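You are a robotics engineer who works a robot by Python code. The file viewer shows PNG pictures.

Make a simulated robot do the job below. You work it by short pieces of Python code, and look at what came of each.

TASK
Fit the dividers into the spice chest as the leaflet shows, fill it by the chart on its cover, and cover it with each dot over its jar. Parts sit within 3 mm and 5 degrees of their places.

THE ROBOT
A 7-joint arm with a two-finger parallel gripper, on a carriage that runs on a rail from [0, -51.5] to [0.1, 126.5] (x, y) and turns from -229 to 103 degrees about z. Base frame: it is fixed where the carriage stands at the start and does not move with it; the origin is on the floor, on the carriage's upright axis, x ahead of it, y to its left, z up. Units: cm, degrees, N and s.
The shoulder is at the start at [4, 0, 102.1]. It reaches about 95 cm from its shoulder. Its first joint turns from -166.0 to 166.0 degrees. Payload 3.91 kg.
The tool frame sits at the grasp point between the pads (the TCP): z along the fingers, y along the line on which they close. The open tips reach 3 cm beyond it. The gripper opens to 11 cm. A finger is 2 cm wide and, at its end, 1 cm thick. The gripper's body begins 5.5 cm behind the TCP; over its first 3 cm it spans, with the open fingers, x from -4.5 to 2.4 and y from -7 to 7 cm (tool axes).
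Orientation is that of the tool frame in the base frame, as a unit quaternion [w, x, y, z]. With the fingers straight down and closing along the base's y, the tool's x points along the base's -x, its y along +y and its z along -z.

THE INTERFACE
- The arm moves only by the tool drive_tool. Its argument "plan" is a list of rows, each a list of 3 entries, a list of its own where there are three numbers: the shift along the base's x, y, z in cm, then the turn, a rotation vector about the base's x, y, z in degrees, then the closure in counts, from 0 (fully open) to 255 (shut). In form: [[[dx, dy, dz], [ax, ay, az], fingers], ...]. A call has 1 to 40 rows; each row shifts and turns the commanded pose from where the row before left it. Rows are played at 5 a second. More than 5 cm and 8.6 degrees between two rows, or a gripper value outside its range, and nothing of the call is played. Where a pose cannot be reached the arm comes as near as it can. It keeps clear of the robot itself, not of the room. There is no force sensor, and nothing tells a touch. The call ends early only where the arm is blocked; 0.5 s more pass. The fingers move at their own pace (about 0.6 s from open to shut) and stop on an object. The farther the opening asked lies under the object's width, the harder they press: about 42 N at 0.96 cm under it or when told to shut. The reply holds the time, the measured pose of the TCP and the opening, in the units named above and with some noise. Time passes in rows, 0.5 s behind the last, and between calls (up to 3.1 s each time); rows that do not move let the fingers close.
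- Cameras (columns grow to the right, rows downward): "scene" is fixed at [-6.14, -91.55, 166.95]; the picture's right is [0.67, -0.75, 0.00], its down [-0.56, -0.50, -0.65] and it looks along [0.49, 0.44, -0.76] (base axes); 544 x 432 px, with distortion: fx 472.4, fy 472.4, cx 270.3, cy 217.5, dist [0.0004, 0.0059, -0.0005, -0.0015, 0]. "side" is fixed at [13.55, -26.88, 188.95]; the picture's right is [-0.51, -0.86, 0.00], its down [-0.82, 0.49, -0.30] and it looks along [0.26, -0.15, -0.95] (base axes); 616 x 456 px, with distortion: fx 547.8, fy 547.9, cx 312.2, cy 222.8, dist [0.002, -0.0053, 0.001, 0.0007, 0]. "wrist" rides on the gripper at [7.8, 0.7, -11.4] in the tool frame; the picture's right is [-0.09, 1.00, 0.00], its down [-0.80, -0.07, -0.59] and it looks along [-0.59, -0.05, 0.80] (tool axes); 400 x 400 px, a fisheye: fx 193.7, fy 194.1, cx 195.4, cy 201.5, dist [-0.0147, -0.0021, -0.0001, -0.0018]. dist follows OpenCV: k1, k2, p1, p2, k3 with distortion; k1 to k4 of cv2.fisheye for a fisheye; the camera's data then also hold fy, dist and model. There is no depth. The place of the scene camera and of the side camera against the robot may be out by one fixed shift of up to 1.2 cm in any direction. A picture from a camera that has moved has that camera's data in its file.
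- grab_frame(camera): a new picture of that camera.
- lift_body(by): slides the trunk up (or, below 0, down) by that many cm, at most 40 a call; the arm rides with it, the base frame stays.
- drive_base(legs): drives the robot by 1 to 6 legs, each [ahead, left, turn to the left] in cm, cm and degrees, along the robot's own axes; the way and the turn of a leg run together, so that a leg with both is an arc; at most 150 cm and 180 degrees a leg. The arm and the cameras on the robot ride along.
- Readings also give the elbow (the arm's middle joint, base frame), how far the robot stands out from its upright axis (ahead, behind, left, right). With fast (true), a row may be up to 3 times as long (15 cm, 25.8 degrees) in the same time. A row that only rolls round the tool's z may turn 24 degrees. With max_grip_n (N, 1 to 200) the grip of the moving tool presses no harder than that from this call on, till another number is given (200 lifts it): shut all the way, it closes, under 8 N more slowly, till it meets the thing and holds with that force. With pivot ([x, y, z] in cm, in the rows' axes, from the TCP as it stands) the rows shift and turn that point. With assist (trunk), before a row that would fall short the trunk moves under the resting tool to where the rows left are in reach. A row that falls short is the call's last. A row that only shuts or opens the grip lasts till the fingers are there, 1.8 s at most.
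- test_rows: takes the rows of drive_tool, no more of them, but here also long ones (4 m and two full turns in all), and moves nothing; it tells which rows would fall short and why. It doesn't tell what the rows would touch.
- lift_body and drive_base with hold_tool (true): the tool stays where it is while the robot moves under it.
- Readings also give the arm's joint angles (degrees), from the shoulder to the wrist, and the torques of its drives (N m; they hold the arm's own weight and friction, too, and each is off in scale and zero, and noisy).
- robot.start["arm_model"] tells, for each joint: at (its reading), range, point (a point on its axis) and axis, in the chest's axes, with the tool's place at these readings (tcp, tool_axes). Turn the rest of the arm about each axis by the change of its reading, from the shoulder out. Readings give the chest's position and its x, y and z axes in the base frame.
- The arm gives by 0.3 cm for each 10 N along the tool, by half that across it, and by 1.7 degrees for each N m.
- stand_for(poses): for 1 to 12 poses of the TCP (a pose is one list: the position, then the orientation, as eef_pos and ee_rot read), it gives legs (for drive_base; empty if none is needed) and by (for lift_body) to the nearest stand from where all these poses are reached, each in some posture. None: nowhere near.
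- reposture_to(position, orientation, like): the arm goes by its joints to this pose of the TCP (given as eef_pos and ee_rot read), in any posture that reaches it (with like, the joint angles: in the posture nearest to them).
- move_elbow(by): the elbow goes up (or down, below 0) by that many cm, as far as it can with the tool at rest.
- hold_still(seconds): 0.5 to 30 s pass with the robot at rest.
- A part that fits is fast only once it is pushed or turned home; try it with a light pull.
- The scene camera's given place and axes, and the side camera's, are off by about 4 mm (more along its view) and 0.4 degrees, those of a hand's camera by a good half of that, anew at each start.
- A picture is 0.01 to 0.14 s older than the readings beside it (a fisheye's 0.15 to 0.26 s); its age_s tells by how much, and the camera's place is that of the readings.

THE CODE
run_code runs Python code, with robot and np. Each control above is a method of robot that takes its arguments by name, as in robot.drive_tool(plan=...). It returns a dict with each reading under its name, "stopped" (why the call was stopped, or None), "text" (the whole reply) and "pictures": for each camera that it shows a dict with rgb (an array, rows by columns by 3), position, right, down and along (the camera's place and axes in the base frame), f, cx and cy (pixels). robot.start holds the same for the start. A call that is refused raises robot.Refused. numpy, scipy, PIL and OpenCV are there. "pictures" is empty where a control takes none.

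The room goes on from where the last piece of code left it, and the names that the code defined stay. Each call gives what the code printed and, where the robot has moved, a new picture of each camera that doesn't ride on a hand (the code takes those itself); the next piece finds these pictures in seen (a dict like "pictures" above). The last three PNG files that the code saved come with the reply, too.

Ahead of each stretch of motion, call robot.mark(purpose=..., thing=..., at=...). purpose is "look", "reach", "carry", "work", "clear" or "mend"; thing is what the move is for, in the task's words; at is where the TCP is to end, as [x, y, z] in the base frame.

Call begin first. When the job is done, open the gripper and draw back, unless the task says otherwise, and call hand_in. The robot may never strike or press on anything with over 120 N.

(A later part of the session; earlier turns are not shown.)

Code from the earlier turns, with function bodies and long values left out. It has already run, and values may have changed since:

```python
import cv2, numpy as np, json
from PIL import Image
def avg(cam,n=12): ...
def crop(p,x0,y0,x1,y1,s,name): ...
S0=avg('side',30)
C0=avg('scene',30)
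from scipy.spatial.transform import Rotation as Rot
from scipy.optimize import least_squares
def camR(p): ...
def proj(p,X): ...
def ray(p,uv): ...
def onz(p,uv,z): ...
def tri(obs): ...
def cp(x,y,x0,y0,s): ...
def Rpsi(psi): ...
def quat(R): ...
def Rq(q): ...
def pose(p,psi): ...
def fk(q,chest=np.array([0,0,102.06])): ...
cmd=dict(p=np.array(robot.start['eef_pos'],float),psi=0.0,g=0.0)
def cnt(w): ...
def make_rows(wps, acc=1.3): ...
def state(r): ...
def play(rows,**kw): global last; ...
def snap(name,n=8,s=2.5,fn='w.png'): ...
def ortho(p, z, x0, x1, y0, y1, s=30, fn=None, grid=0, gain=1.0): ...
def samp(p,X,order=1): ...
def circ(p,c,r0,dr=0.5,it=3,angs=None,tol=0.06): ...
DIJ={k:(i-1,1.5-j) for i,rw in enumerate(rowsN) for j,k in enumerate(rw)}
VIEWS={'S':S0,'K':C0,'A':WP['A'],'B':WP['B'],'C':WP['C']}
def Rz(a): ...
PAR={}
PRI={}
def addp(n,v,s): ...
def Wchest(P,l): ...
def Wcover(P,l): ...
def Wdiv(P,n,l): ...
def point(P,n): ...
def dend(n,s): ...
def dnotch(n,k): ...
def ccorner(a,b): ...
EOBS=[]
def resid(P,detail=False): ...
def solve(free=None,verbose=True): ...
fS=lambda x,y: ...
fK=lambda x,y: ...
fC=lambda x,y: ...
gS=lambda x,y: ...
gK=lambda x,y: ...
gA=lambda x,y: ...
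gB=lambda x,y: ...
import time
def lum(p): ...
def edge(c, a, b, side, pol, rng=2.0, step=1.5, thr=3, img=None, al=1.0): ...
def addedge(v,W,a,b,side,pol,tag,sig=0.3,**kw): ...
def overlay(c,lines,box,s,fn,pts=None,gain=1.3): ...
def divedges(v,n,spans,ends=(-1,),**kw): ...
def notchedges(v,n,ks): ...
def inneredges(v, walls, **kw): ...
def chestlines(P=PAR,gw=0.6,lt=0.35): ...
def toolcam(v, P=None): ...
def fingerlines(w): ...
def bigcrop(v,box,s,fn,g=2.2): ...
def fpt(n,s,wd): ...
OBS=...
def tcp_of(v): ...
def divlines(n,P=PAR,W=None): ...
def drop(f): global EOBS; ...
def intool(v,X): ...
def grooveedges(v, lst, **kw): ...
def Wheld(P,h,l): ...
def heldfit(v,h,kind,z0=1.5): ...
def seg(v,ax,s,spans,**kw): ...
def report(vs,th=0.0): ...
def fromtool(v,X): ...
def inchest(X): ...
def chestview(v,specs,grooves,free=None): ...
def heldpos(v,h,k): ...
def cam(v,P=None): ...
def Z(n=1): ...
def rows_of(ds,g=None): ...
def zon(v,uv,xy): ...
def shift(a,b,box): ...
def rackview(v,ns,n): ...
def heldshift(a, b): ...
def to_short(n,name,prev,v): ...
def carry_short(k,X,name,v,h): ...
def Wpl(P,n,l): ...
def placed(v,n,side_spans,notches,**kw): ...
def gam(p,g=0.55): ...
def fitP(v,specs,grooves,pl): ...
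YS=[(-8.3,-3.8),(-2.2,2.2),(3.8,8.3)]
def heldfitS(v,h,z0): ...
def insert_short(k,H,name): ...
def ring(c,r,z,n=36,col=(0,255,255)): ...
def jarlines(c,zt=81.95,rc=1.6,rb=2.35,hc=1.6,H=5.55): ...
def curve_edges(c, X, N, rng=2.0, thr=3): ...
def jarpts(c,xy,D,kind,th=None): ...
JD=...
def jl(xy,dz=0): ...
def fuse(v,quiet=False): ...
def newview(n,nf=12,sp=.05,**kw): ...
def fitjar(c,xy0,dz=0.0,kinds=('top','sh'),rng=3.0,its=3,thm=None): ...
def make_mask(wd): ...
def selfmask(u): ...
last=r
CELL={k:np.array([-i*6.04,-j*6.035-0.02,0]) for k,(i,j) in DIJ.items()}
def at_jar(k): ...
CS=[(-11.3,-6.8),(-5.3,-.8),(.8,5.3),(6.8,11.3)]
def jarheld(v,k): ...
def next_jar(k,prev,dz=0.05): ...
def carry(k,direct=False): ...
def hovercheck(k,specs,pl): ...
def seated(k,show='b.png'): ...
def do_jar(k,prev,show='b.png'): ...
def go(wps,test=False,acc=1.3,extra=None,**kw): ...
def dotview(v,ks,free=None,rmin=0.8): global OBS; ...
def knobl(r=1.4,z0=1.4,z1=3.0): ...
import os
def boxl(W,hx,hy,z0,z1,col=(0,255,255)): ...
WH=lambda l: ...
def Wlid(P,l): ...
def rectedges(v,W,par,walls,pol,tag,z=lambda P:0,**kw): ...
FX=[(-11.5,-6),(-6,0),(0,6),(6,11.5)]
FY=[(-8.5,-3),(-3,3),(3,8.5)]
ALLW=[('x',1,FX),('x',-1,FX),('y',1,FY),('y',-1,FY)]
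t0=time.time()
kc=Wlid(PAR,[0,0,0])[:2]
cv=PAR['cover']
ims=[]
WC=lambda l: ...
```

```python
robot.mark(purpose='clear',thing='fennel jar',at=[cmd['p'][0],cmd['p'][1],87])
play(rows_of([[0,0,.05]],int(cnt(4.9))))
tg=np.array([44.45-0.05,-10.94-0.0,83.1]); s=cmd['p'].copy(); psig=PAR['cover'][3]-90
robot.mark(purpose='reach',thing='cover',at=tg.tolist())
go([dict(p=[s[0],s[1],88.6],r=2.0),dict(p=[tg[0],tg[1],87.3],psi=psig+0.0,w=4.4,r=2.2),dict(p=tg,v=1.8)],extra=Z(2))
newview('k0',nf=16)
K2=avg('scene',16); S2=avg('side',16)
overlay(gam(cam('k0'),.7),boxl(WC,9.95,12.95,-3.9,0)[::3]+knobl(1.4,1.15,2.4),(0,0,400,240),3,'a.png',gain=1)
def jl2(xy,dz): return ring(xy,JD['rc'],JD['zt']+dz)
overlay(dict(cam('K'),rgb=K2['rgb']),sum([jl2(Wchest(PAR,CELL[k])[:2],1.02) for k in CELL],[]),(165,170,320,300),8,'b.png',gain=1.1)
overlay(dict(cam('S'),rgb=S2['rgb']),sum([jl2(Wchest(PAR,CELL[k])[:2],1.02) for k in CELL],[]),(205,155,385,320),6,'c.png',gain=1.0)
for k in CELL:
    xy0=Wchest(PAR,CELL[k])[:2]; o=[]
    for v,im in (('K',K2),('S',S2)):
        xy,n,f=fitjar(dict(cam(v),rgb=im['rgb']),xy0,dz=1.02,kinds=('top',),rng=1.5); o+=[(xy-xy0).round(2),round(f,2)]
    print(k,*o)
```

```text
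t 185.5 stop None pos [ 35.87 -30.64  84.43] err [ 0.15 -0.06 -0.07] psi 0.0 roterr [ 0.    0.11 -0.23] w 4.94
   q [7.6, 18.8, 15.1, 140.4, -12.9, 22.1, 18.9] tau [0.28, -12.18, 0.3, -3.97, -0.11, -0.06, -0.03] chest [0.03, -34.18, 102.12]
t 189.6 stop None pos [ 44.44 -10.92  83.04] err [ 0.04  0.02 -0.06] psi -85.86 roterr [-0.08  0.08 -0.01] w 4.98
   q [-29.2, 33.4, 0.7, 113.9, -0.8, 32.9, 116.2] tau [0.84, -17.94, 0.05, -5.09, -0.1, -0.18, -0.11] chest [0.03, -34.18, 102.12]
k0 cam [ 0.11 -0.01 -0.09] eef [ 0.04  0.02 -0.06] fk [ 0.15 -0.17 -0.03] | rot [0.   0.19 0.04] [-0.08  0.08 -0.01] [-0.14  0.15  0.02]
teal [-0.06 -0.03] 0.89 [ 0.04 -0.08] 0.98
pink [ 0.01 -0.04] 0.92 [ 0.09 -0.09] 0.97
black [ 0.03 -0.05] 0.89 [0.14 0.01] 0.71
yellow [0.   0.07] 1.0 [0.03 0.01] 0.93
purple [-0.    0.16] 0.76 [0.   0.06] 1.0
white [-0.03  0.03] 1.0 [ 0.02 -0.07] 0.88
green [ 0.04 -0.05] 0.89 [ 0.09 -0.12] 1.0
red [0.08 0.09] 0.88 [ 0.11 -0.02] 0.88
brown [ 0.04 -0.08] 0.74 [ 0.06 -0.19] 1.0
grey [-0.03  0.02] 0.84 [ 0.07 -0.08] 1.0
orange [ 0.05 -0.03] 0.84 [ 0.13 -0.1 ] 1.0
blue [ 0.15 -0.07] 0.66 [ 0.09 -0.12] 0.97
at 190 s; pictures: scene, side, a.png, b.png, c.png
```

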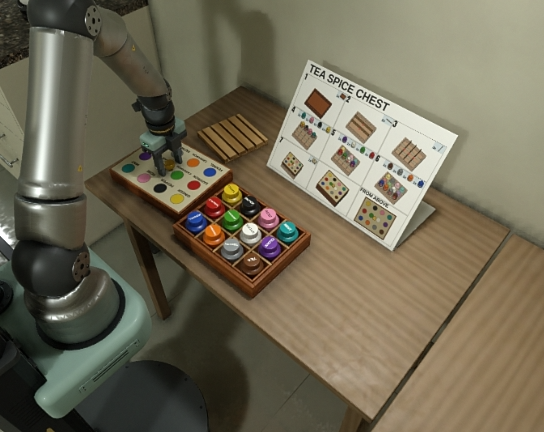

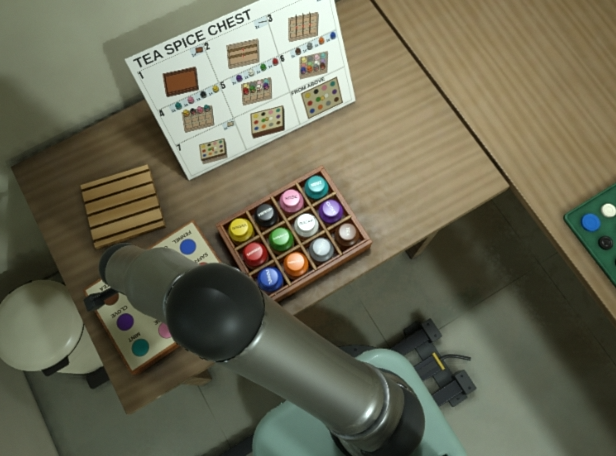

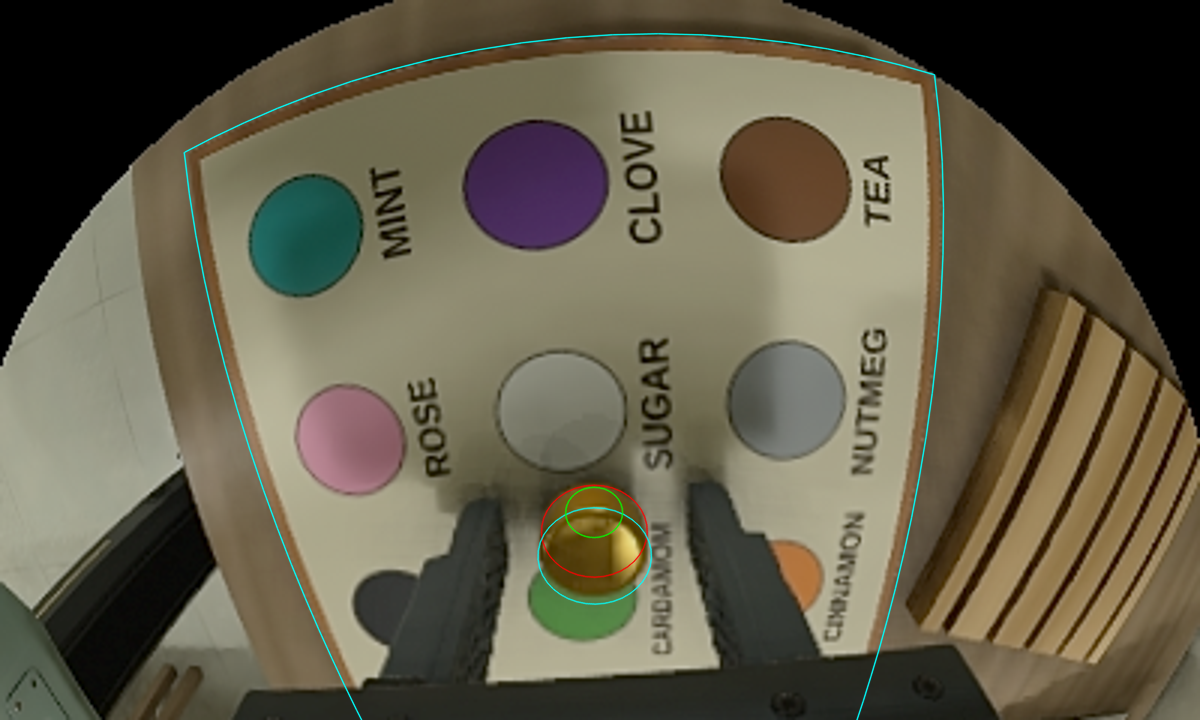

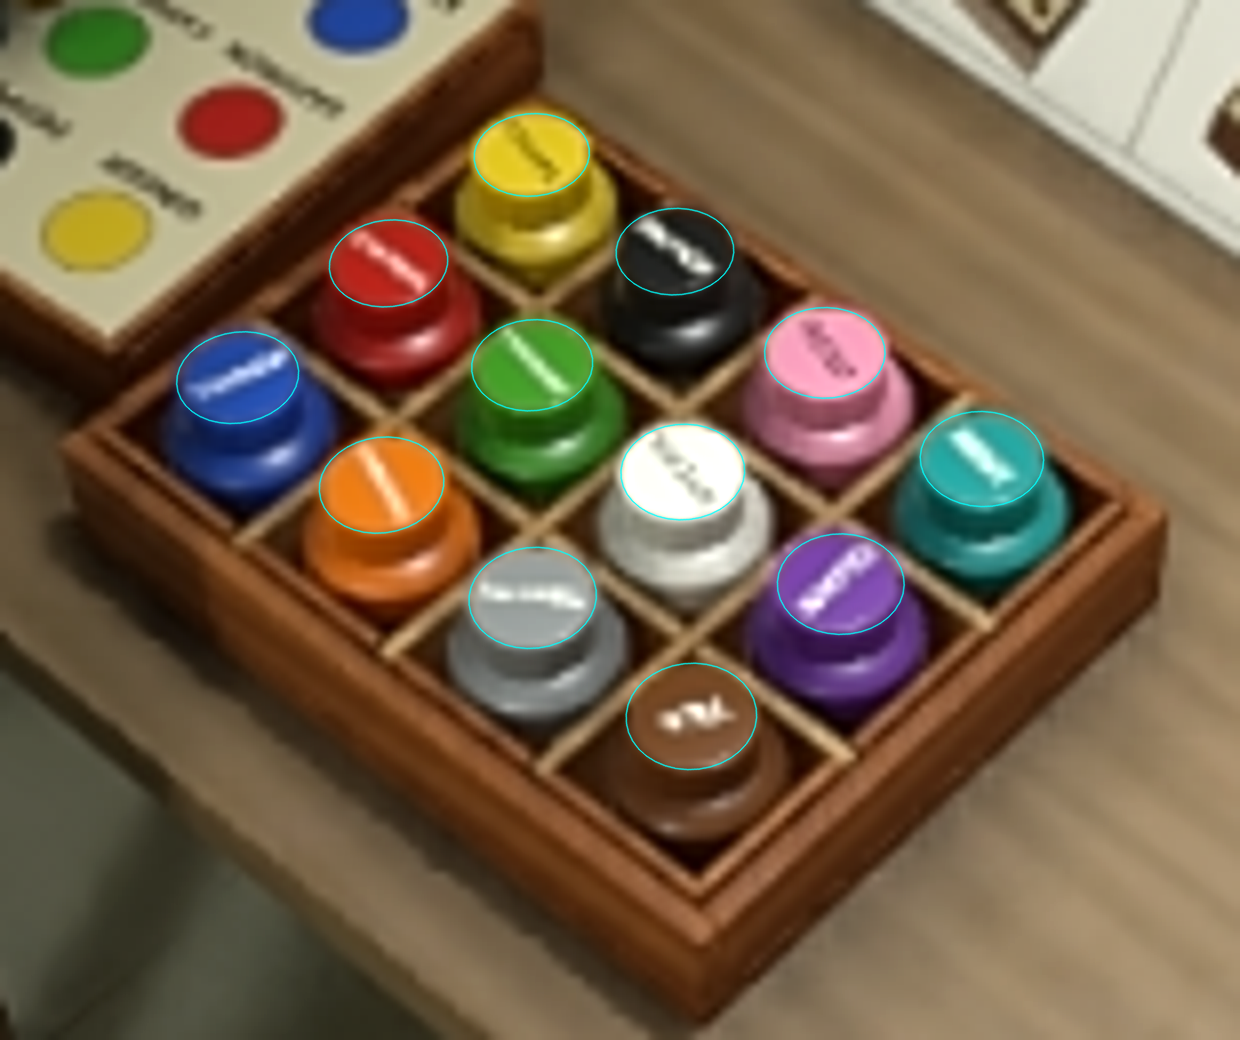

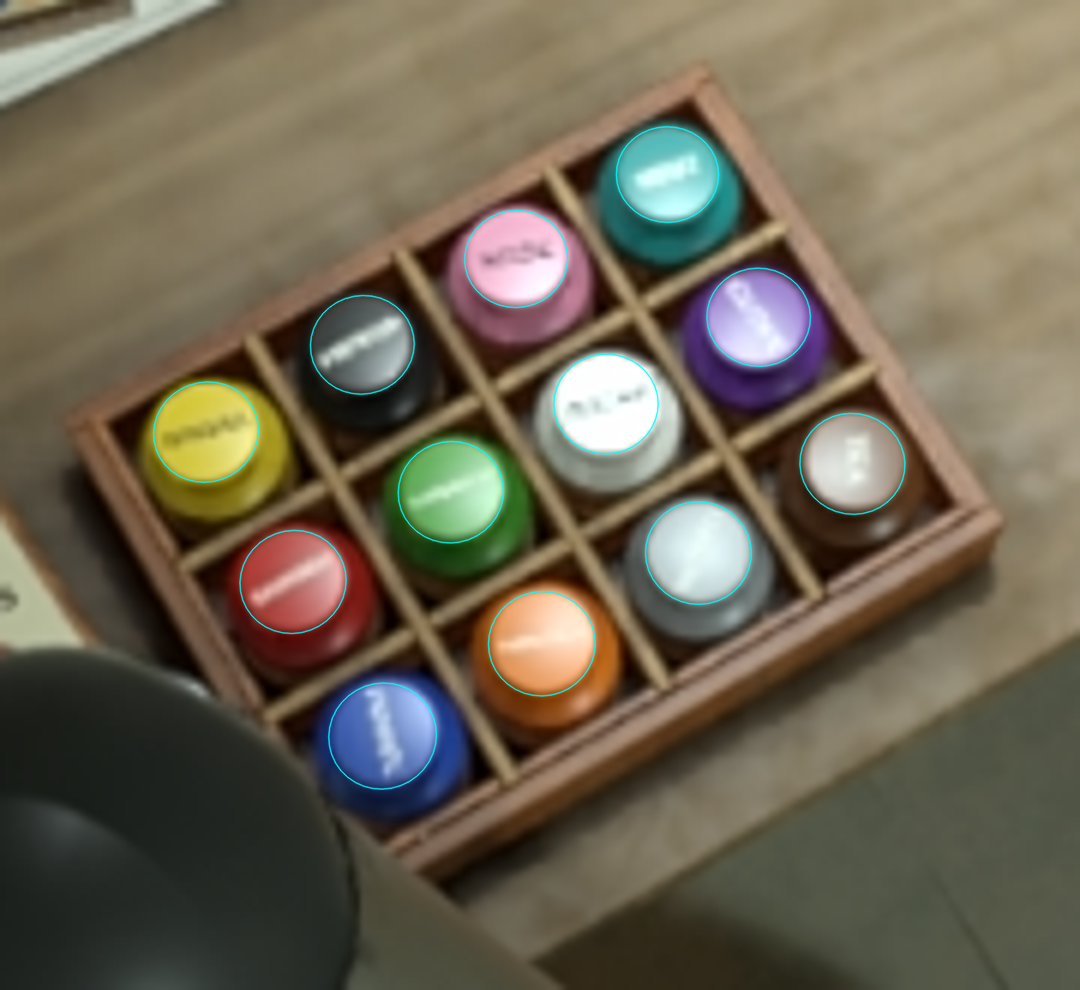

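```python
def lidfit(c,R,t,dots,walls,prior=None,its=3):
    # cover pose (R,t: lid frame -> frame of camera c) from dots and sheet edges
    def sub(R,t): return dict(c,position=(c['position']-t)@R,right=c['right']@R,down=c['down']@R,along=c['along']@R)
    pt=PAR['pitch'][0]; hx,hy=PAR['paper']
    for it in range(its):
        cl=sub(R,t); D=[]; E=[]
        for k in dots:
            l=np.array([DIJ[k][0]*pt-PAR['coff'][0],DIJ[k][1]*pt-PAR['coff'][1],0]); cc,r,f,_=circ(cl,l,1.69,0.6 if it==0 else 0.4,tol=0.1)
            if f>0.8 and abs(r-1.69)<0.13: D.append((l,proj(cl,cc)[0]))
        for ax,s,spans in walls:
            for a,b in spans:
                A,B,sd=(np.array([s*hx,a,0]),np.array([s*hx,b,0]),[s,0,0]) if ax=='x' else (np.array([a,s*hy,0]),np.array([b,s*hy,0]),[0,s,0])
                uv=edge(cl,A,B,sd,-1,rng=3 if it==0 else 1.5,thr=6)
                if len(uv)>2: E.append((A,B,ray(c,uv)))
        def f(x):
            R2=Rot.from_rotvec(x[3:],degrees=True).as_matrix()@R; t2=t+x[:3]; o=[(proj(c,R2@l+t2)[0]-u)/0.2 for l,u in D]
            for A,B,v in E:
                n=np.cross(R2@A+t2-c['position'],R2@B+t2-c['position']); o.append(v@n/np.linalg.norm(n)*c['f']/(0.3*np.sqrt(max(1,len(v)/5))))
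            if prior: o+=[(t2-prior[1])/prior[2],Rot.from_matrix(R2@prior[0].T).as_rotvec(degrees=True)/prior[3]]
            return np.concatenate(o)
        s=least_squares(f,np.zeros(6),loss='soft_l1',f_scale=1.5); R=Rot.from_rotvec(s.x[3:],degrees=True).as_matrix()@R; t=t+s.x[:3]
    print('lidfit dots',len(D),'edges',len(E),'rms',round(float(np.sqrt(np.mean(s.fun**2))),2),'sd',np.sqrt(np.diag(np.linalg.inv(s.jac.T@s.jac))).round(2))
    return R,t
RL0=Rpsi(-90).T   # lid frame -> tool frame as gripped
WD=['teal','purple','brown','pink','white','grey']; WW=[('y',1,FY),('x',1,[(-3,2),(2,7),(7,11.8)]),('x',-1,[(-2,2),(2,7),(7,11.8)])]
def inhand(v,R=None,t=None):
    T=dict(cam('T'),rgb=VIEWS[v]['rgb']); R,t=lidfit(T,RL0 if R is None else R,np.array([0,0,3.42]) if t is None else t,WD,WW)
    print('in hand',t.round(3),Rot.from_matrix(R@RL0.T).as_rotvec(degrees=True).round(2)); return R,t
Rh0,th0=inhand('k0')
assert np.abs(th0[:2]).max()<0.25
r=play([[[0,0,0],[0,0,0],255]]+[[[0,0,0],[0,0,0],255]])
newview('k1',nf=16); Rh1,th1=inhand('k1')
```

```text
lidfit dots 6 edges 9 rms 0.23 sd [0.01 0.01 0.01 0.1  0.12 0.05]
in hand [ 0.04 -0.06  3.49] [-0.15  0.01  0.07]
t 190.6 stop None pos [ 44.43 -10.91  83.03] err [ 0.03  0.03 -0.07] psi -85.86 roterr [-0.08  0.08 -0.01] w 2.71
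   q [-29.2, 33.4, 0.7, 113.9, -0.8, 32.8, 116.2] tau [1.02, -17.07, 0.06, -5.9, -0.07, -0.14, -0.18] chest [0.03, -34.17, 102.12]
k1 cam [ 0.09 -0.01 -0.09] eef [ 0.03  0.03 -0.07] fk [ 0.18 -0.14 -0.03] | rot [0.02 0.16 0.04] [-0.08  0.08 -0.01] [-0.09  0.06  0.02]
lidfit dots 6 edges 9 rms 0.25 sd [0.01 0.01 0.01 0.1  0.12 0.05]
in hand [0.03 0.   3.4 ] [-0.12 -0.06  0.09]
at 191 s; pictures: scene, side
```

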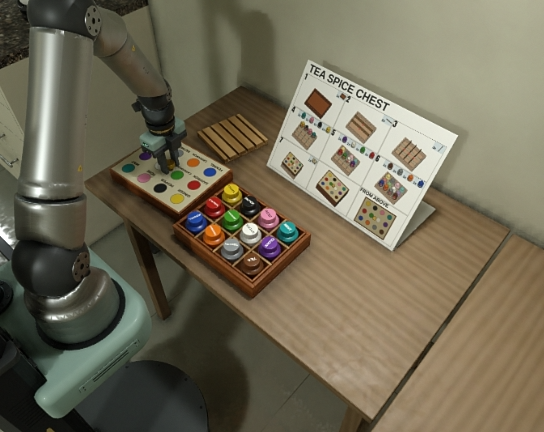

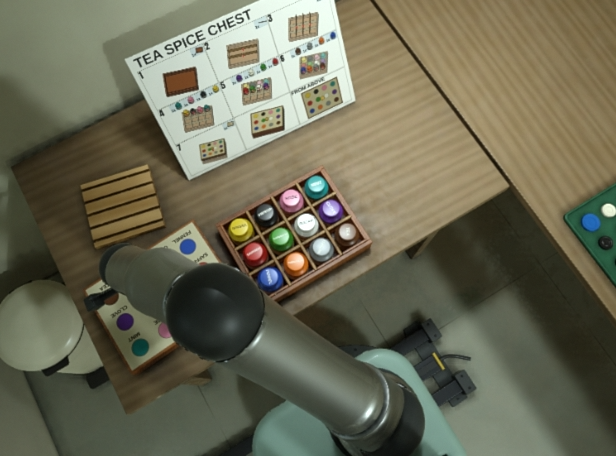

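```python
tg=np.array([41.764-0.06,-39.62+0.03,89.2]); s=cmd['p'].copy()
robot.mark(purpose='carry',thing='cover',at=[tg[0],tg[1],87.6])
go([dict(p=[s[0],s[1],91.3],v=2.5)])
newview('k2',nf=10); Rh2,th2=inhand('k2',Rh1,th1)
assert np.abs(Rot.from_matrix(Rh2@RL0.T).as_rotvec(degrees=True)).max()<2 and last['width']>2.4
go([dict(p=[s[0]-0.1,s[1]-1.5,92.2],psi=cmd['psi']+6,r=1.5,v=3.0),dict(p=[tg[0],tg[1],92.2],psi=90.1,r=1.5,v=4.2),dict(p=tg,psi=90.2,v=1.5)],extra=Z(3))
newview('k3',nf=20); Rh3,th3=inhand('k3',Rh2,th2)
K3=avg('scene',24); S3=avg('side',16)
overlay(gam(cam('k3'),.7),chestlines(),(0,0,400,240),3,'a.png',gain=1)
crop(K3,160,155,330,305,7,'b.png')
```

```text
t 192.0 stop None pos [ 44.57 -10.99  91.27] err [ 0.17 -0.05 -0.03] psi -85.86 roterr [-0.08  0.08 -0.01] w 2.71
   q [-29.5, 24.4, 0.3, 112.1, -0.2, 43.7, 115.7] tau [0.83, -17.96, -0.06, -7.7, -0.07, -0.06, -0.05] chest [0.04, -34.17, 102.12]
k2 cam [ 0.04  0.02 -0.09] eef [ 0.17 -0.05 -0.03] fk [ 0.13 -0.19 -0.1 ] | rot [-0.1  0.3 -0. ] [-0.08  0.08 -0.01] [-0.12  0.18 -0.02]
lidfit dots 6 edges 9 rms 0.24 sd [0.01 0.01 0.01 0.1  0.12 0.05]
in hand [0.03 0.   3.4 ] [-0.06 -0.03  0.07]
t 198.3 stop None pos [ 41.89 -39.65  89.29] err [ 0.19 -0.06  0.09] psi 90.2 roterr [ 0.   -0.16 -0.04] w 2.71
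   q [31.7, 18.8, 26.3, 128.8, -14.4, 34.9, -84.9] tau [1.26, -13.38, 1.52, -6.94, -0.09, -0.15, -0.06] chest [0.04, -34.17, 102.13]
k3 cam [ 0.06  0.   -0.11] eef [ 0.19 -0.06  0.09] fk [ 0.09 -0.11  0.01] | rot [ 0.12 -0.23 -0.07] [ 0.   -0.16 -0.04] [ 0.01 -0.17 -0.16]
lidfit dots 6 edges 9 rms 0.24 sd [0.01 0.01 0.01 0.1  0.12 0.05]
in hand [0.03 0.   3.4 ] [-0.07 -0.04  0.07]
at 198 s; pictures: scene, side, a.png, b.png
```

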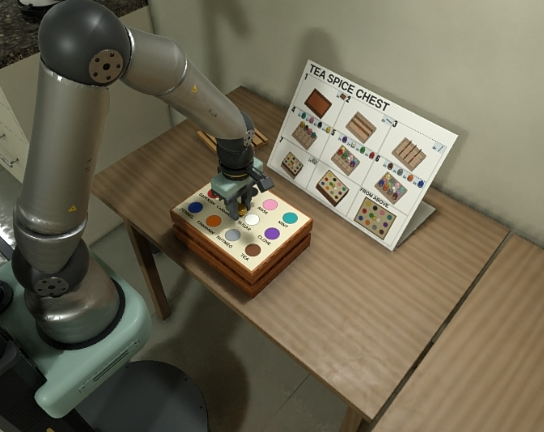

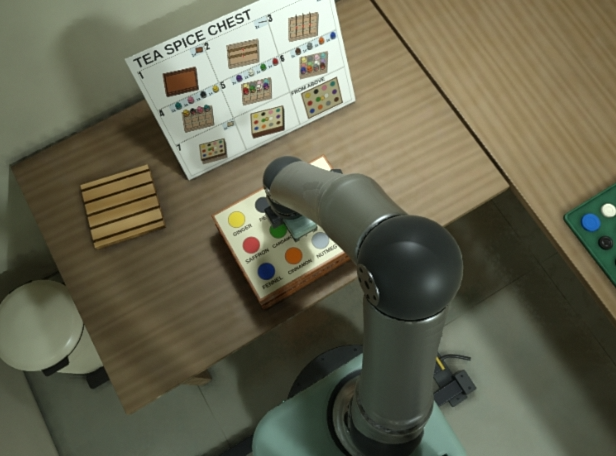

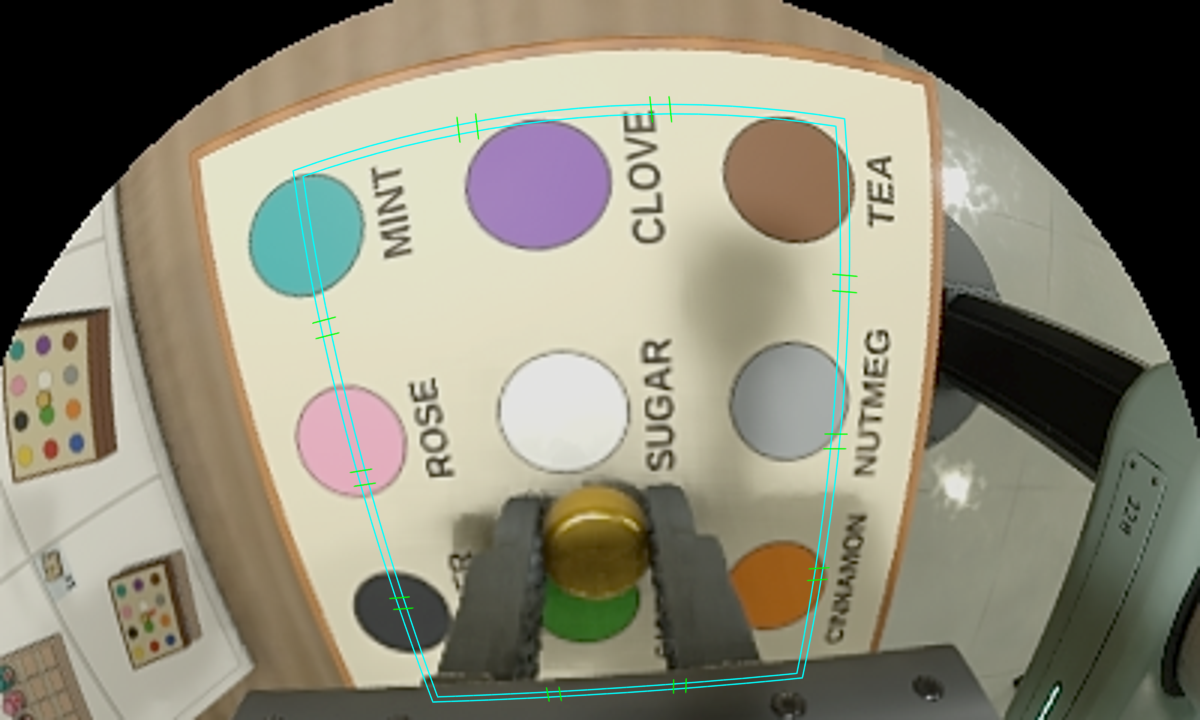

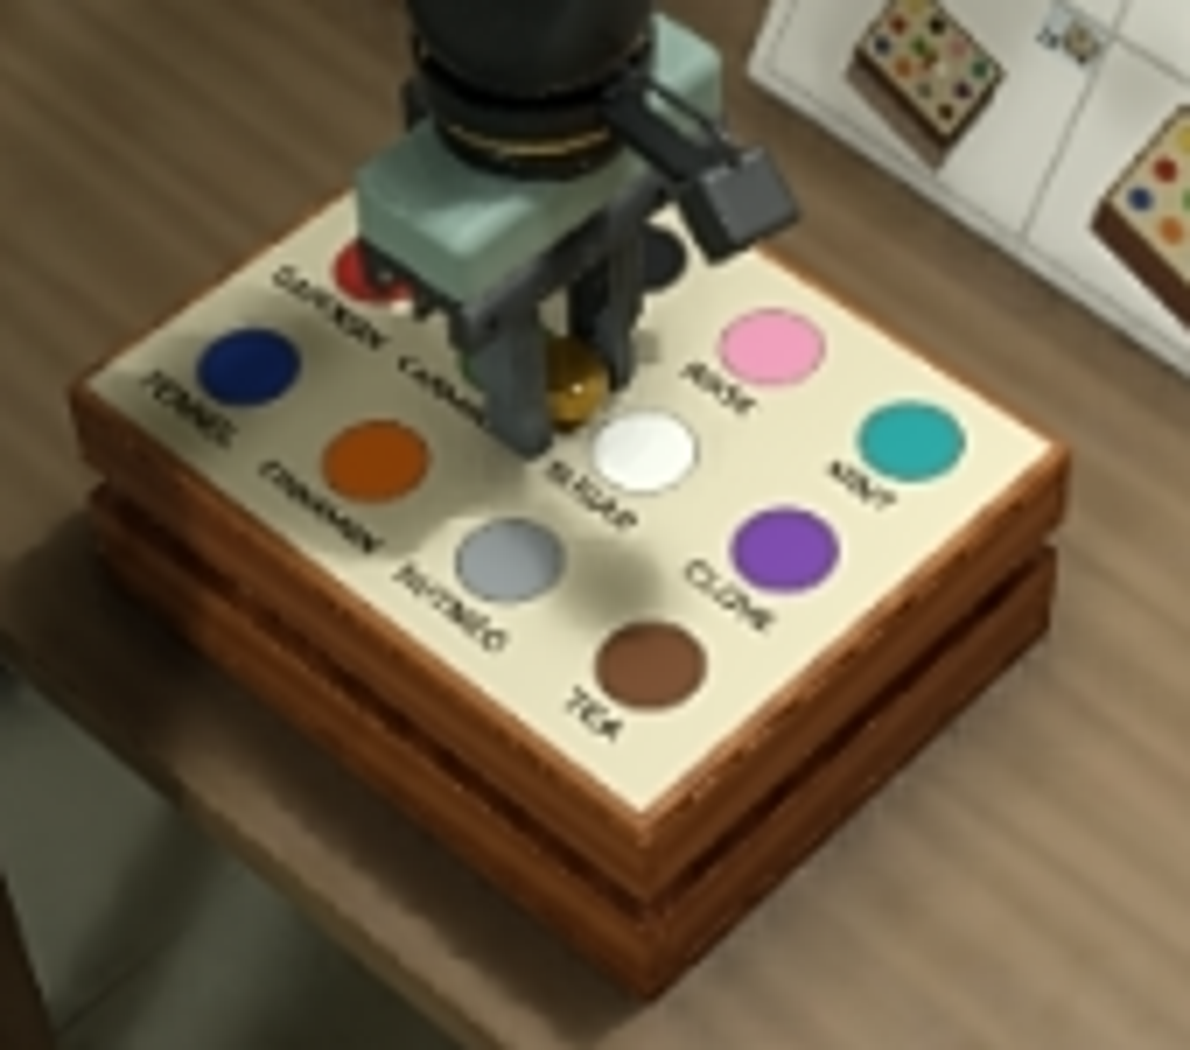

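```python
def lidworld(v,Rh,th):
    p=VIEWS[v]; return p['R']@Rh,p['tcp']+p['R']@th
def showlid(tag,R,t): print(tag,'in chest',inchest(t).round(3),'rot',Rot.from_matrix(R@Rz(180+PAR['chest'][3]).T).as_rotvec(degrees=True).round(2))
def lidfit2(cams,R,t,its=3,prior=None):
    pt=PAR['pitch'][0]; hx,hy=PAR['paper']
    for it in range(its):
        D=[];E=[]
        for c,dots,walls in cams:
            cl=dict(c,position=(c['position']-t)@R,right=c['right']@R,down=c['down']@R,along=c['along']@R)
            for k in dots:
                l=np.array([DIJ[k][0]*pt-PAR['coff'][0],DIJ[k][1]*pt-PAR['coff'][1],0]); cc,r,f,_=circ(cl,l,1.69,0.6 if it==0 else 0.45,tol=0.1)
                if f>0.7 and abs(r-1.7)<0.15: D.append((c,l,proj(cl,cc)[0]))
            for ax,s,spans in walls:
                for a,b in spans:
                    A,B,sd=(np.array([s*hx,a,0]),np.array([s*hx,b,0]),[s,0,0]) if ax=='x' else (np.array([a,s*hy,0]),np.array([b,s*hy,0]),[0,s,0])
                    uv=edge(cl,A,B,sd,-1,rng=2 if it==0 else 1.5,thr=6)
                    if len(uv)>2: E.append((c,A,B,ray(c,uv)))
        def f(x):
            R2=Rot.from_rotvec(x[3:],degrees=True).as_matrix()@R; t2=t+x[:3]; o=[(proj(c,R2@l+t2)[0]-u)/0.15 for c,l,u in D]
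            for c,A,B,v in E:
                n=np.cross(R2@A+t2-c['position'],R2@B+t2-c['position']); o.append(v@n/np.linalg.norm(n)*c['f']/(0.3*np.sqrt(max(1,len(v)/5))))
            if prior: o+=[(t2-prior[1])/prior[2],Rot.from_matrix(R2@prior[0].T).as_rotvec(degrees=True)/prior[3]]
            return np.concatenate(o)
        s=least_squares(f,np.zeros(6),loss='soft_l1',f_scale=1.5); R=Rot.from_rotvec(s.x[3:],degrees=True).as_matrix()@R; t=t+s.x[:3]
    print('  dots',len(D),'edges',len(E),'rms',round(float(np.sqrt(np.mean(s.fun**2))),2),'sd',np.sqrt(np.diag(np.linalg.inv(s.jac.T@s.jac))).round(2))
    return R,t
def lidcheck(v,Rh,th,Kp,Sp):
    Ra,ta=lidworld(v,Rh,th); showlid('arm',Ra,ta)
    cK=(dict(cam('K'),rgb=Kp['rgb']),['teal','pink','purple','white','brown','grey','orange','blue'],[('x',1,FX),('y',1,FY),('x',-1,FX[2:]),('y',-1,FY[2:])])
    cS=(dict(cam('S'),rgb=Sp['rgb']),['yellow','red','blue','orange'],[('y',-1,FY),('x',1,FX[:2]),('x',-1,FX[:1])])
    pr=(Ra,ta,np.array([9,9,0.03]),np.array([.15,.15,9]))
    showlid('K',*lidfit2([cK],Ra,ta,prior=pr)); showlid('S',*lidfit2([cS],Ra,ta,prior=pr))
    R,t=lidfit2([cK,cS],Ra,ta); showlid('K+S',R,t); return R,t
Rw,tw=lidcheck('k3',Rh3,th3,K3,S3)
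print(shift(C0,K2,(245,255,300,298)),shift(S0,S2,(345,205,376,262)),shift(C0,K3,(275,100,440,200)),shift(S0,S3,(150,30,330,130)))
```

```text
arm in chest [ 0.06 -0.07  5.04] rot [ 0.08 -0.11  0.03]
  dots 8 edges 10 rms 0.22 sd [0.02 0.02 0.03 0.11 0.11 0.09]
K in chest [ 0.04 -0.11  5.05] rot [ 0.02 -0.18 -0.4 ]
  dots 4 edges 6 rms 0.24 sd [0.02 0.01 0.03 0.15 0.14 0.11]
S in chest [ 0.06 -0.13  5.04] rot [ 0.09 -0.14 -0.3 ]
  dots 12 edges 16 rms 0.24 sd [0.01 0.01 0.02 0.12 0.12 0.07]
K+S in chest [ 0.03 -0.12  5.08] rot [ 0.   -0.22 -0.44]
(array([-0.51,  0.67], dtype=float32), 0.506) (array([ 0.6, -0. ], dtype=float32), 0.627) (array([ 0.01, -0.04], dtype=float32), 0.98) (array([-0.02,  0.02], dtype=float32), 0.98)
at 198 s; pictures: none, as the robot has not moved
```

```python
Ri=Rz(PAR['cover'][3]); ti=Wlid(PAR,[0,0,0]); allk=[k for k in DIJ if k!='white']
for v in 'KS':
    R,t=lidfit2([(cam(v),allk,ALLW)],Ri,ti,prior=(Ri,ti,np.array([9,9,0.03]),np.array([.05,.05,9]))); print(v,'start cover',(t-ti).round(3),Rot.from_matrix(R@Ri.T).as_rotvec(degrees=True).round(2))
def chest_only(c,edges):
    E=[]
    for A,B,sd,pol in edges:
        uv=edge(c,Wchest(PAR,A),Wchest(PAR,B),np.array(sd,float),pol,rng=1.5)
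        if len(uv)>2: E.append((np.array(A,float),np.array(B,float),ray(c,uv)))
    def f(x):
        o=[]
        for A,B,v in E:
            a,b=[Wchest(PAR,Rz(x[2])@q+[x[0],x[1],0])-c['position'] for q in (A,B)]; n=np.cross(a,b); o.append(v@n/np.linalg.norm(n)*c['f']/(0.3*np.sqrt(max(1,len(v)/5))))
        return np.concatenate(o)
    s=least_squares(f,np.zeros(3),loss='soft_l1'); return s.x.round(3),np.sqrt(np.diag(np.linalg.inv(s.jac.T@s.jac))).round(2)
hx,hy=PAR['inner']
ex=lambda s:[([s*hx,a,0],[s*hx,b,0],[s,0,0],1) for a,b in CS]; ey=lambda s:[([a,s*hy,0],[b,s*hy,0],[0,s,0],1) for a,b in YS]
print('K0',chest_only(cam('K'),ex(1)+ey(1)),'S0',chest_only(cam('S'),ex(1)+ey(-1)))
print('K2',chest_only(dict(cam('K'),rgb=K2['rgb']),ex(-1)+ey(-1)),'S2',chest_only(dict(cam('S'),rgb=S2['rgb']),ex(1)+ey(-1)))
# yaw of each wrist view with a loose prior, against the readings
sv={k:(PAR[k].copy(),PRI[k]) for k in PAR}
for v in ['E','F2','G','H','I','M','N','P','U','X','hteal','hpink','iyellow','ired','iblue','J','O','R','W','D','C','B','A']:
    m=[e for e in EOBS if e[0]==v]; ob=[o for o in OBS if o[0]==v]; c0=cam(v,dict(PAR,**{'c'+v:np.zeros(6)}))
    def f(x):
        Q=Rz(x[3]); c=dict(c0,position=c0['position']+x[:3],right=Q@c0['right'],down=Q@c0['down'],along=Q@c0['along']); o=[x[:3]/0.3]
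        for _,fn,uv,s,_t in m:
            a,b=fn(PAR); n=np.cross(a-c['position'],b-c['position']); o.append(ray(c,uv)@n/np.linalg.norm(n)*c['f']/s)
        o+=[(proj(c,point(PAR,n))[0]-uv)/s for _,n,uv,s in ob]
        return np.concatenate(o)
    s=least_squares(f,np.zeros(4),loss='soft_l1'); print(v,round(VIEWS[v]['cmd']['psi']),s.x.round(2),np.sqrt(np.diag(np.linalg.inv(s.jac.T@s.jac)))[3].round(2))
```

```text
dots 11 edges 14 rms 0.35 sd [0.02 0.04 0.04 0.05 0.05 0.08]
K start cover [-0.02 -0.03  0.03] [ 0.03 -0.03  0.02]
  dots 11 edges 14 rms 0.17 sd [0.01 0.01 0.03 0.05 0.05 0.05]
S start cover [ 0.   -0.01  0.01] [-0.01 -0.01  0.04]
K0 (array([-0.01, -0.01, -0.01]), array([0.02, 0.02, 0.14])) S0 (array([-0.  ,  0.02,  0.11]), array([0.02, 0.02, 0.1 ]))
K2 (array([ 0.08,  0.07, -0.05]), array([0.02, 0.02, 0.12])) S2 (array([ 0.04, -0.01,  0.1 ]), array([0.02, 0.02, 0.11]))
E 90 [ 0.05  0.06 -0.06  0.12] 0.04
F2 90 [-0.05 -0.02 -0.05  0.03] 0.05
G 90 [-0.04  0.01 -0.01  0.  ] 0.04
H 90 [ 0.03 -0.02 -0.01  0.04] 0.05
I 90 [ 0.   -0.01  0.01  0.01] 0.05
M 90 [-0.03 -0.03  0.01  0.03] 0.04
N 90 [-0.06 -0.05 -0.01  0.01] 0.04
P 0 [-0.01  0.03 -0.01  0.08] 0.03
U 0 [ 0.03  0.01 -0.05 -0.02] 0.03
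X 0 [-0.06 -0.   -0.01 -0.07] 0.04
hteal 0 [-0.02 -0.05 -0.02 -0.15] 0.04
hpink 0 [ 0.06 -0.04 -0.03 -0.15] 0.04
iyellow 0 [ 0.    0.03  0.22 -0.01] 0.03
ired 0 [-0.01 -0.08  0.2  -0.01] 0.02
iblue 0 [-0.02 -0.07  0.12  0.14] 0.11
J 78 [ 0.03 -0.   -0.03  0.  ] 0.05
O 78 [-0.03 -0.05  0.02  0.05] 0.08
R 78 [ 0.    0.02  0.   -0.05] 0.09
W 78 [-0.03 -0.02  0.23 -0.01] 0.13
D 78 [-0.03  0.06  0.   -0.1 ] 0.04
C 78 [ 0.04 -0.    0.03  0.06] 0.02
B 58 [ 0.02 -0.    0.01  0.  ] 0.03
A 35 [ 0.07 -0.03  0.04 -0.  ] 0.05
at 198 s; pictures: none, as the robot has not moved
```

```python
play(rows_of([[-.02,.05,-.3,.15],[-.02,.05,-.35,.2],[0,0,-.2],[0,0,0],[0,0,0],[0,0,0]]))
newview('k4',nf=16); Rh4,th4=inhand('k4',Rh3,th3)
K4=avg('scene',24); S4=avg('side',24)
Rw,tw=lidcheck('k4',Rh4,th4,K4,S4)
WL=lambda l:Rw@np.array(l,float)+tw
overlay(dict(gam(dict(cam('K'),rgb=K4['rgb']),.7)),[],(160,175,330,305),8,'b.png',gain=1)
```

```text
t 199.6 stop None pos [ 41.7  -39.5   88.42] err [ 0.04 -0.01  0.07] psi 90.55 roterr [ 0.   -0.16 -0.39] w 2.71
   q [31.0, 19.8, 25.7, 129.2, -15.3, 33.6, -84.0] tau [0.89, -14.24, 1.79, -6.15, -0.08, -0.01, -0.13] chest [0.04, -34.18, 102.13]
k4 cam [ 0.13 -0.11  0.03] eef [ 0.04 -0.01  0.07] fk [ 0.07 -0.12  0.03] | rot [ 0.09 -0.27 -0.48] [ 0.   -0.16 -0.39] [ 0.03 -0.17 -0.47]
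lidfit dots 6 edges 9 rms 0.24 sd [0.01 0.01 0.01 0.1  0.12 0.05]
in hand [ 0.03 -0.    3.4 ] [-0.08 -0.04  0.07]
arm in chest [-0.01  0.01  4.23] rot [ 0.08 -0.12  0.02]
  dots 7 edges 10 rms 0.21 sd [0.02 0.02 0.03 0.11 0.11 0.09]
K in chest [-0.06 -0.05  4.24] rot [ 0.02 -0.15  0.08]
  dots 4 edges 6 rms 0.21 sd [0.02 0.01 0.03 0.15 0.14 0.11]
S in chest [-0.02 -0.05  4.23] rot [ 0.09 -0.12  0.14]
  dots 11 edges 16 rms 0.24 sd [0.01 0.01 0.02 0.12 0.12 0.07]
K+S in chest [-0.04 -0.04  4.22] rot [ 0.02 -0.22  0.03]
at 200 s; pictures: scene, side, b.png
```

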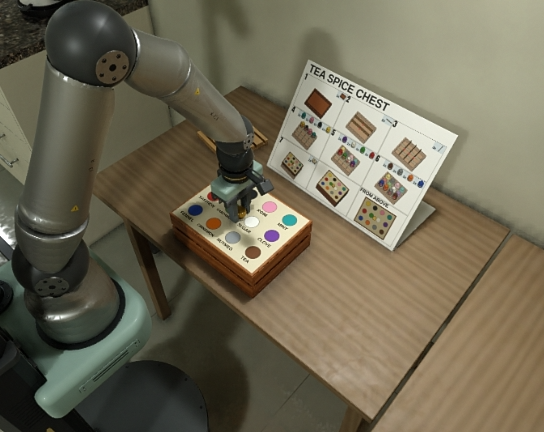

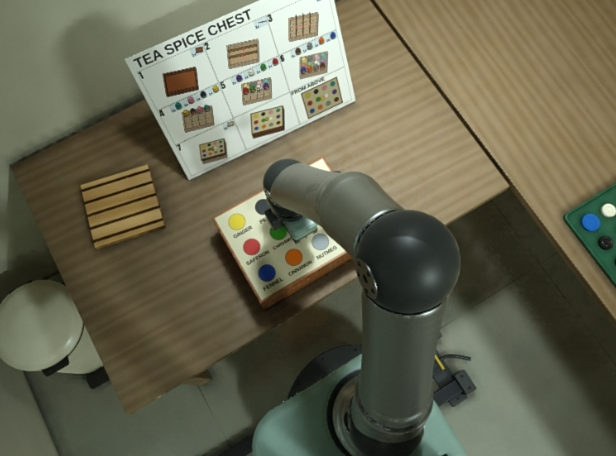

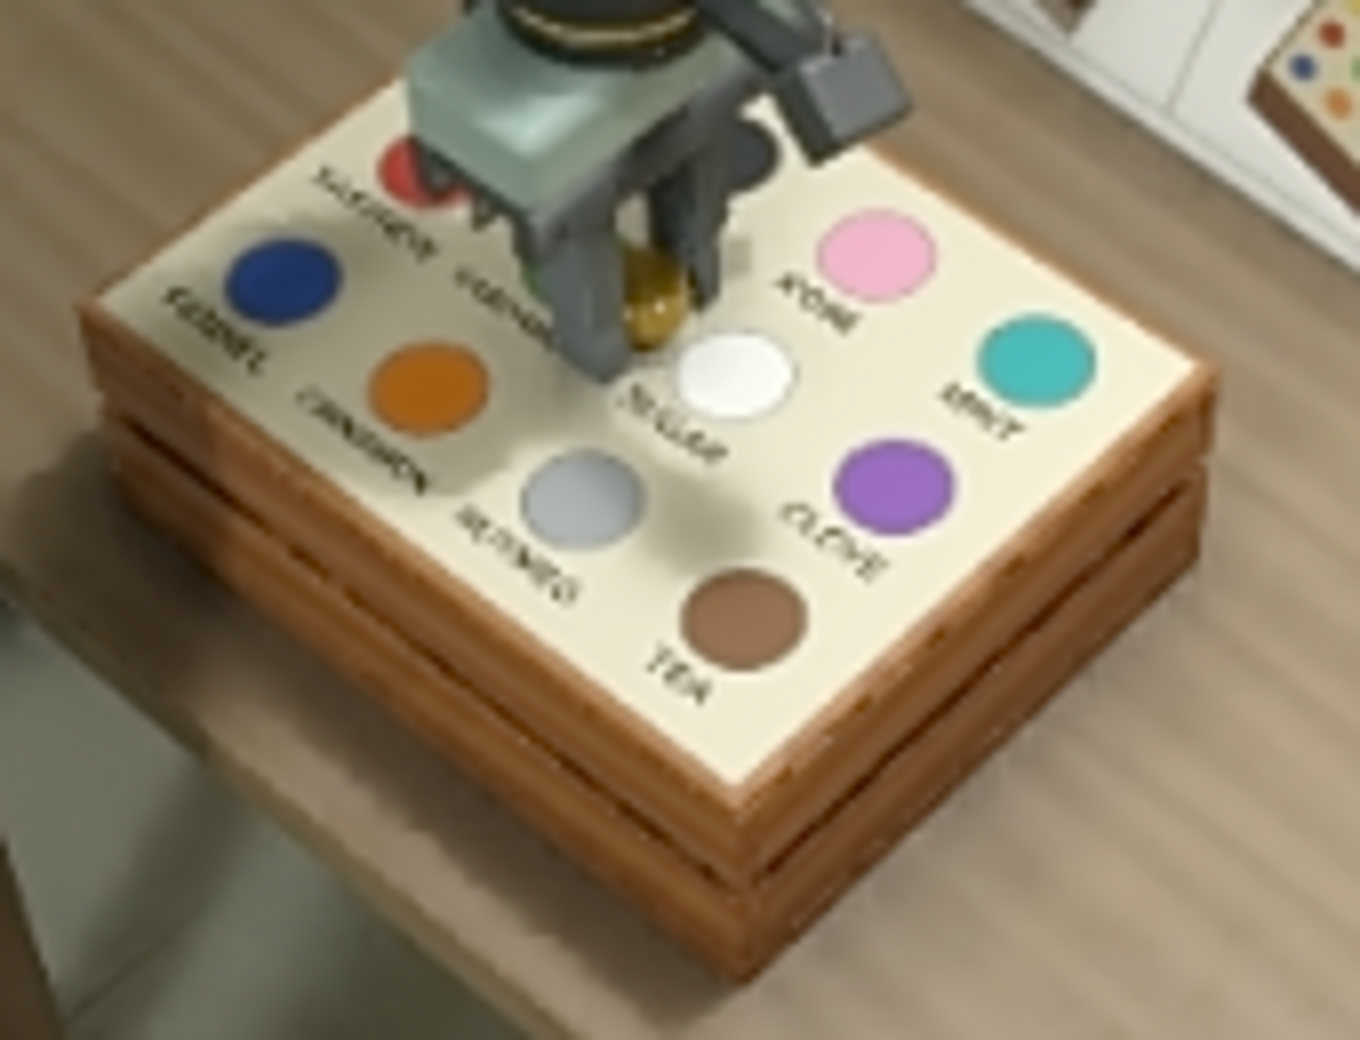

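```python
play(rows_of([[.04,.04,-.15],[0,0,-.25],[0,0,-.25],[0,0,-.15],[0,0,0],[0,0,0]]))
newview('k5',nf=16); Rh5,th5=inhand('k5',Rh4,th4)
K5=avg('scene',24); S5=avg('side',24)
Rw,tw=lidcheck('k5',Rh5,th5,K5,S5)
overlay(dict(gam(dict(cam('K'),rgb=K5['rgb']),.7)),[],(160,175,330,305),8,'b.png',gain=1)
```

```text
t 200.9 stop None pos [ 41.75 -39.48  87.61] err [ 0.05 -0.03  0.06] psi 90.55 roterr [ 0.   -0.16 -0.39] w 2.71
   q [30.3, 21.0, 25.1, 129.3, -16.3, 32.5, -83.1] tau [0.86, -14.63, 1.82, -6.19, -0.06, 0.01, -0.07] chest [0.04, -34.18, 102.13]
k5 cam [ 0.09 -0.26  0.06] eef [ 0.05 -0.03  0.06] fk [ 0.09 -0.1   0.  ] | rot [ 0.   -0.28 -0.33] [ 0.   -0.16 -0.39] [ 0.06 -0.09 -0.38]
lidfit dots 6 edges 9 rms 0.25 sd [0.01 0.01 0.01 0.1  0.12 0.05]
in hand [ 0.03 -0.    3.4 ] [-0.08 -0.04  0.07]
arm in chest [0.03 0.02 3.42] rot [ 0.06 -0.1   0.1 ]
  dots 8 edges 10 rms 0.22 sd [0.02 0.02 0.03 0.11 0.11 0.09]
K in chest [0.05 0.03 3.44] rot [ 0.02 -0.17  0.13]
  dots 4 edges 6 rms 0.25 sd [0.02 0.01 0.03 0.15 0.14 0.11]
S in chest [0.07 0.01 3.43] rot [ 0.09 -0.14  0.15]
  dots 12 edges 16 rms 0.25 sd [0.01 0.01 0.02 0.13 0.12 0.07]
K+S in chest [0.05 0.01 3.46] rot [ 0.02 -0.28  0.05]
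at 201 s; pictures: scene, side, b.png
```

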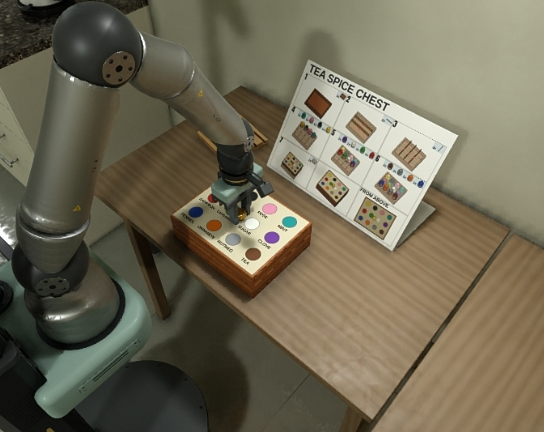

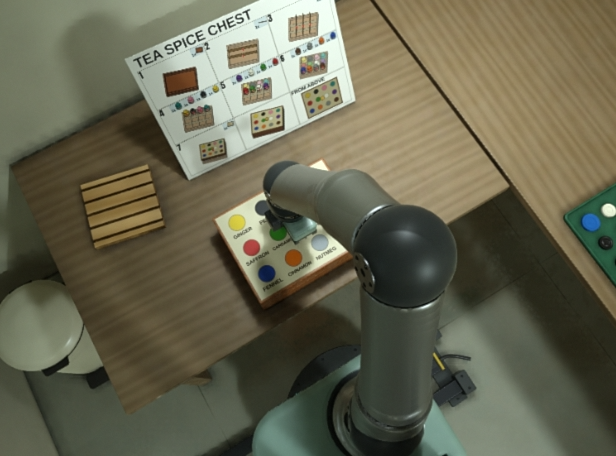

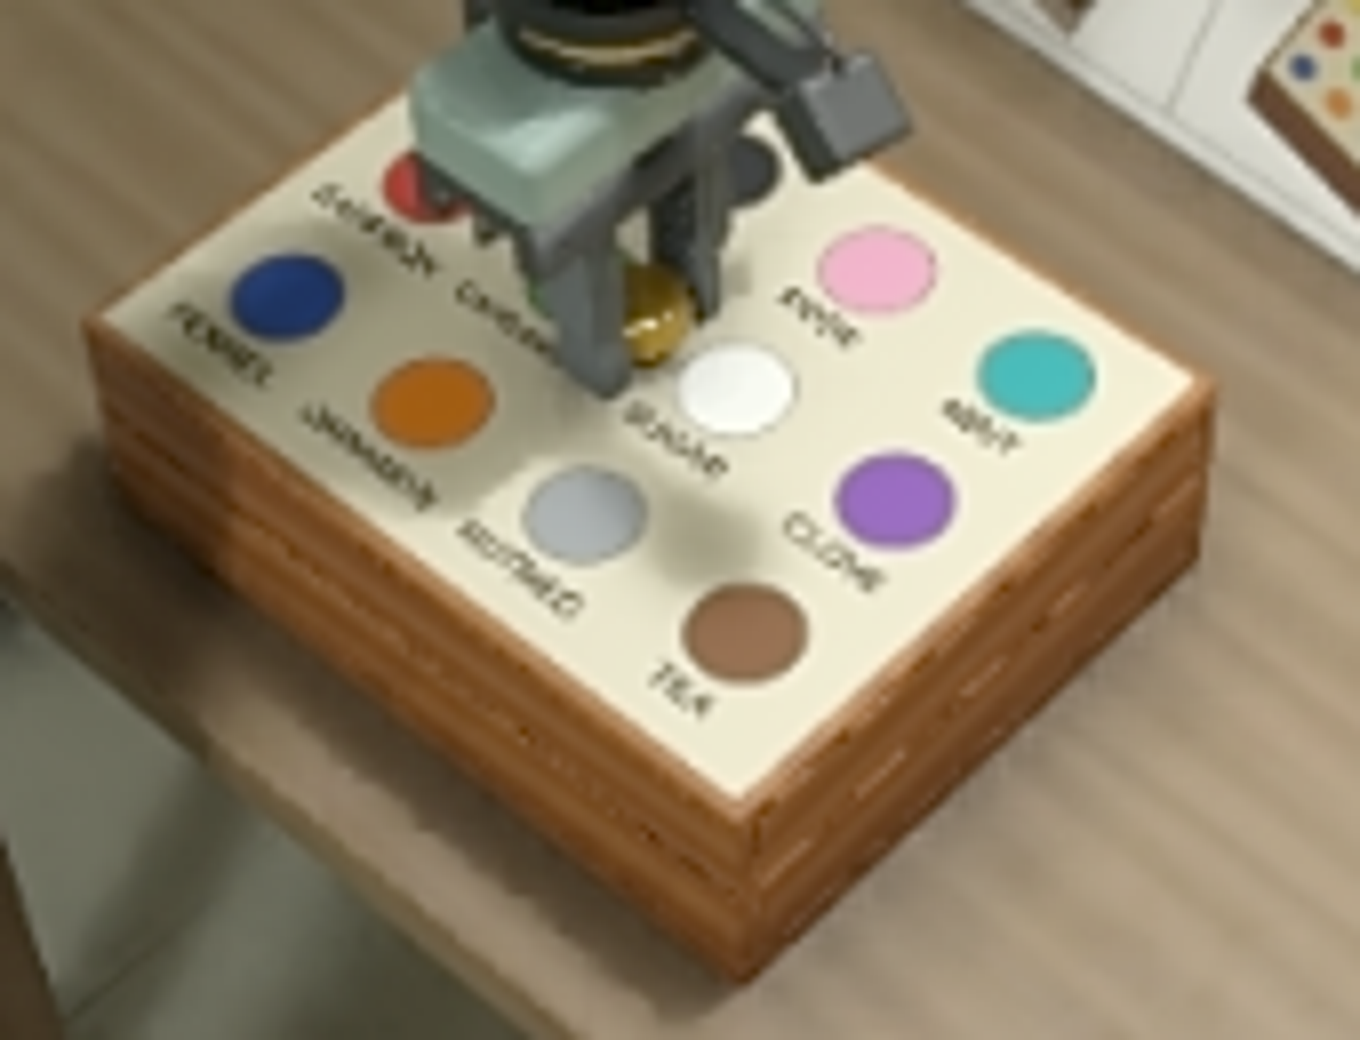

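```python
robot.mark(purpose='work',thing='cover',at=[cmd['p'][0],cmd['p'][1],87.4])
play(rows_of([[-.03,0,-.2],[0,0,-.25],[0,0,-.2],[0,0,0],[0,0,0]]))
newview('k6',nf=16); Rh6,th6=inhand('k6',Rh5,th5)
K6=avg('scene',24); S6=avg('side',24)
Rw,tw=lidcheck('k6',Rh6,th6,K6,S6)
overlay(dict(gam(dict(cam('K'),rgb=K6['rgb']),.7)),[],(160,175,330,305),8,'b.png',gain=1)
```

```text
t 202.0 stop None pos [ 41.76 -39.63  87.4 ] err [ 0.09 -0.18  0.5 ] psi 90.55 roterr [-0.08 -0.08 -0.39] w 2.71
   q [30.2, 21.2, 24.9, 129.3, -16.5, 32.3, -83.0] tau [0.76, -9.69, 1.06, -3.75, -0.03, -0.56, -0.08] chest [-0.02, -34.17, 102.14]
k6 cam [ 0.15 -0.19  0.58] eef [ 0.09 -0.18  0.5 ] fk [ 0.08 -0.17  0.55] | rot [ 0.1  -0.11 -0.32] [-0.08 -0.08 -0.39] [ 0.02 -0.12 -0.4 ]
lidfit dots 6 edges 9 rms 0.25 sd [0.01 0.01 0.01 0.1  0.12 0.05]
in hand [0.03 0.   3.4 ] [-0.12 -0.12  0.08]
arm in chest [ 0.02 -0.03  3.29] rot [0.13 0.01 0.1 ]
  dots 8 edges 10 rms 0.24 sd [0.02 0.02 0.03 0.11 0.11 0.09]
K in chest [-0.02 -0.03  3.3 ] rot [ 0.09 -0.06  0.12]
  dots 4 edges 6 rms 0.25 sd [0.02 0.01 0.03 0.15 0.14 0.11]
S in chest [ 0.01 -0.06  3.29] rot [ 0.16 -0.03  0.14]
  dots 12 edges 16 rms 0.27 sd [0.01 0.01 0.02 0.13 0.12 0.07]
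K+S in chest [-0.02 -0.05  3.33] rot [ 0.08 -0.16  0.04]
at 202 s; pictures: scene, side, b.png
```

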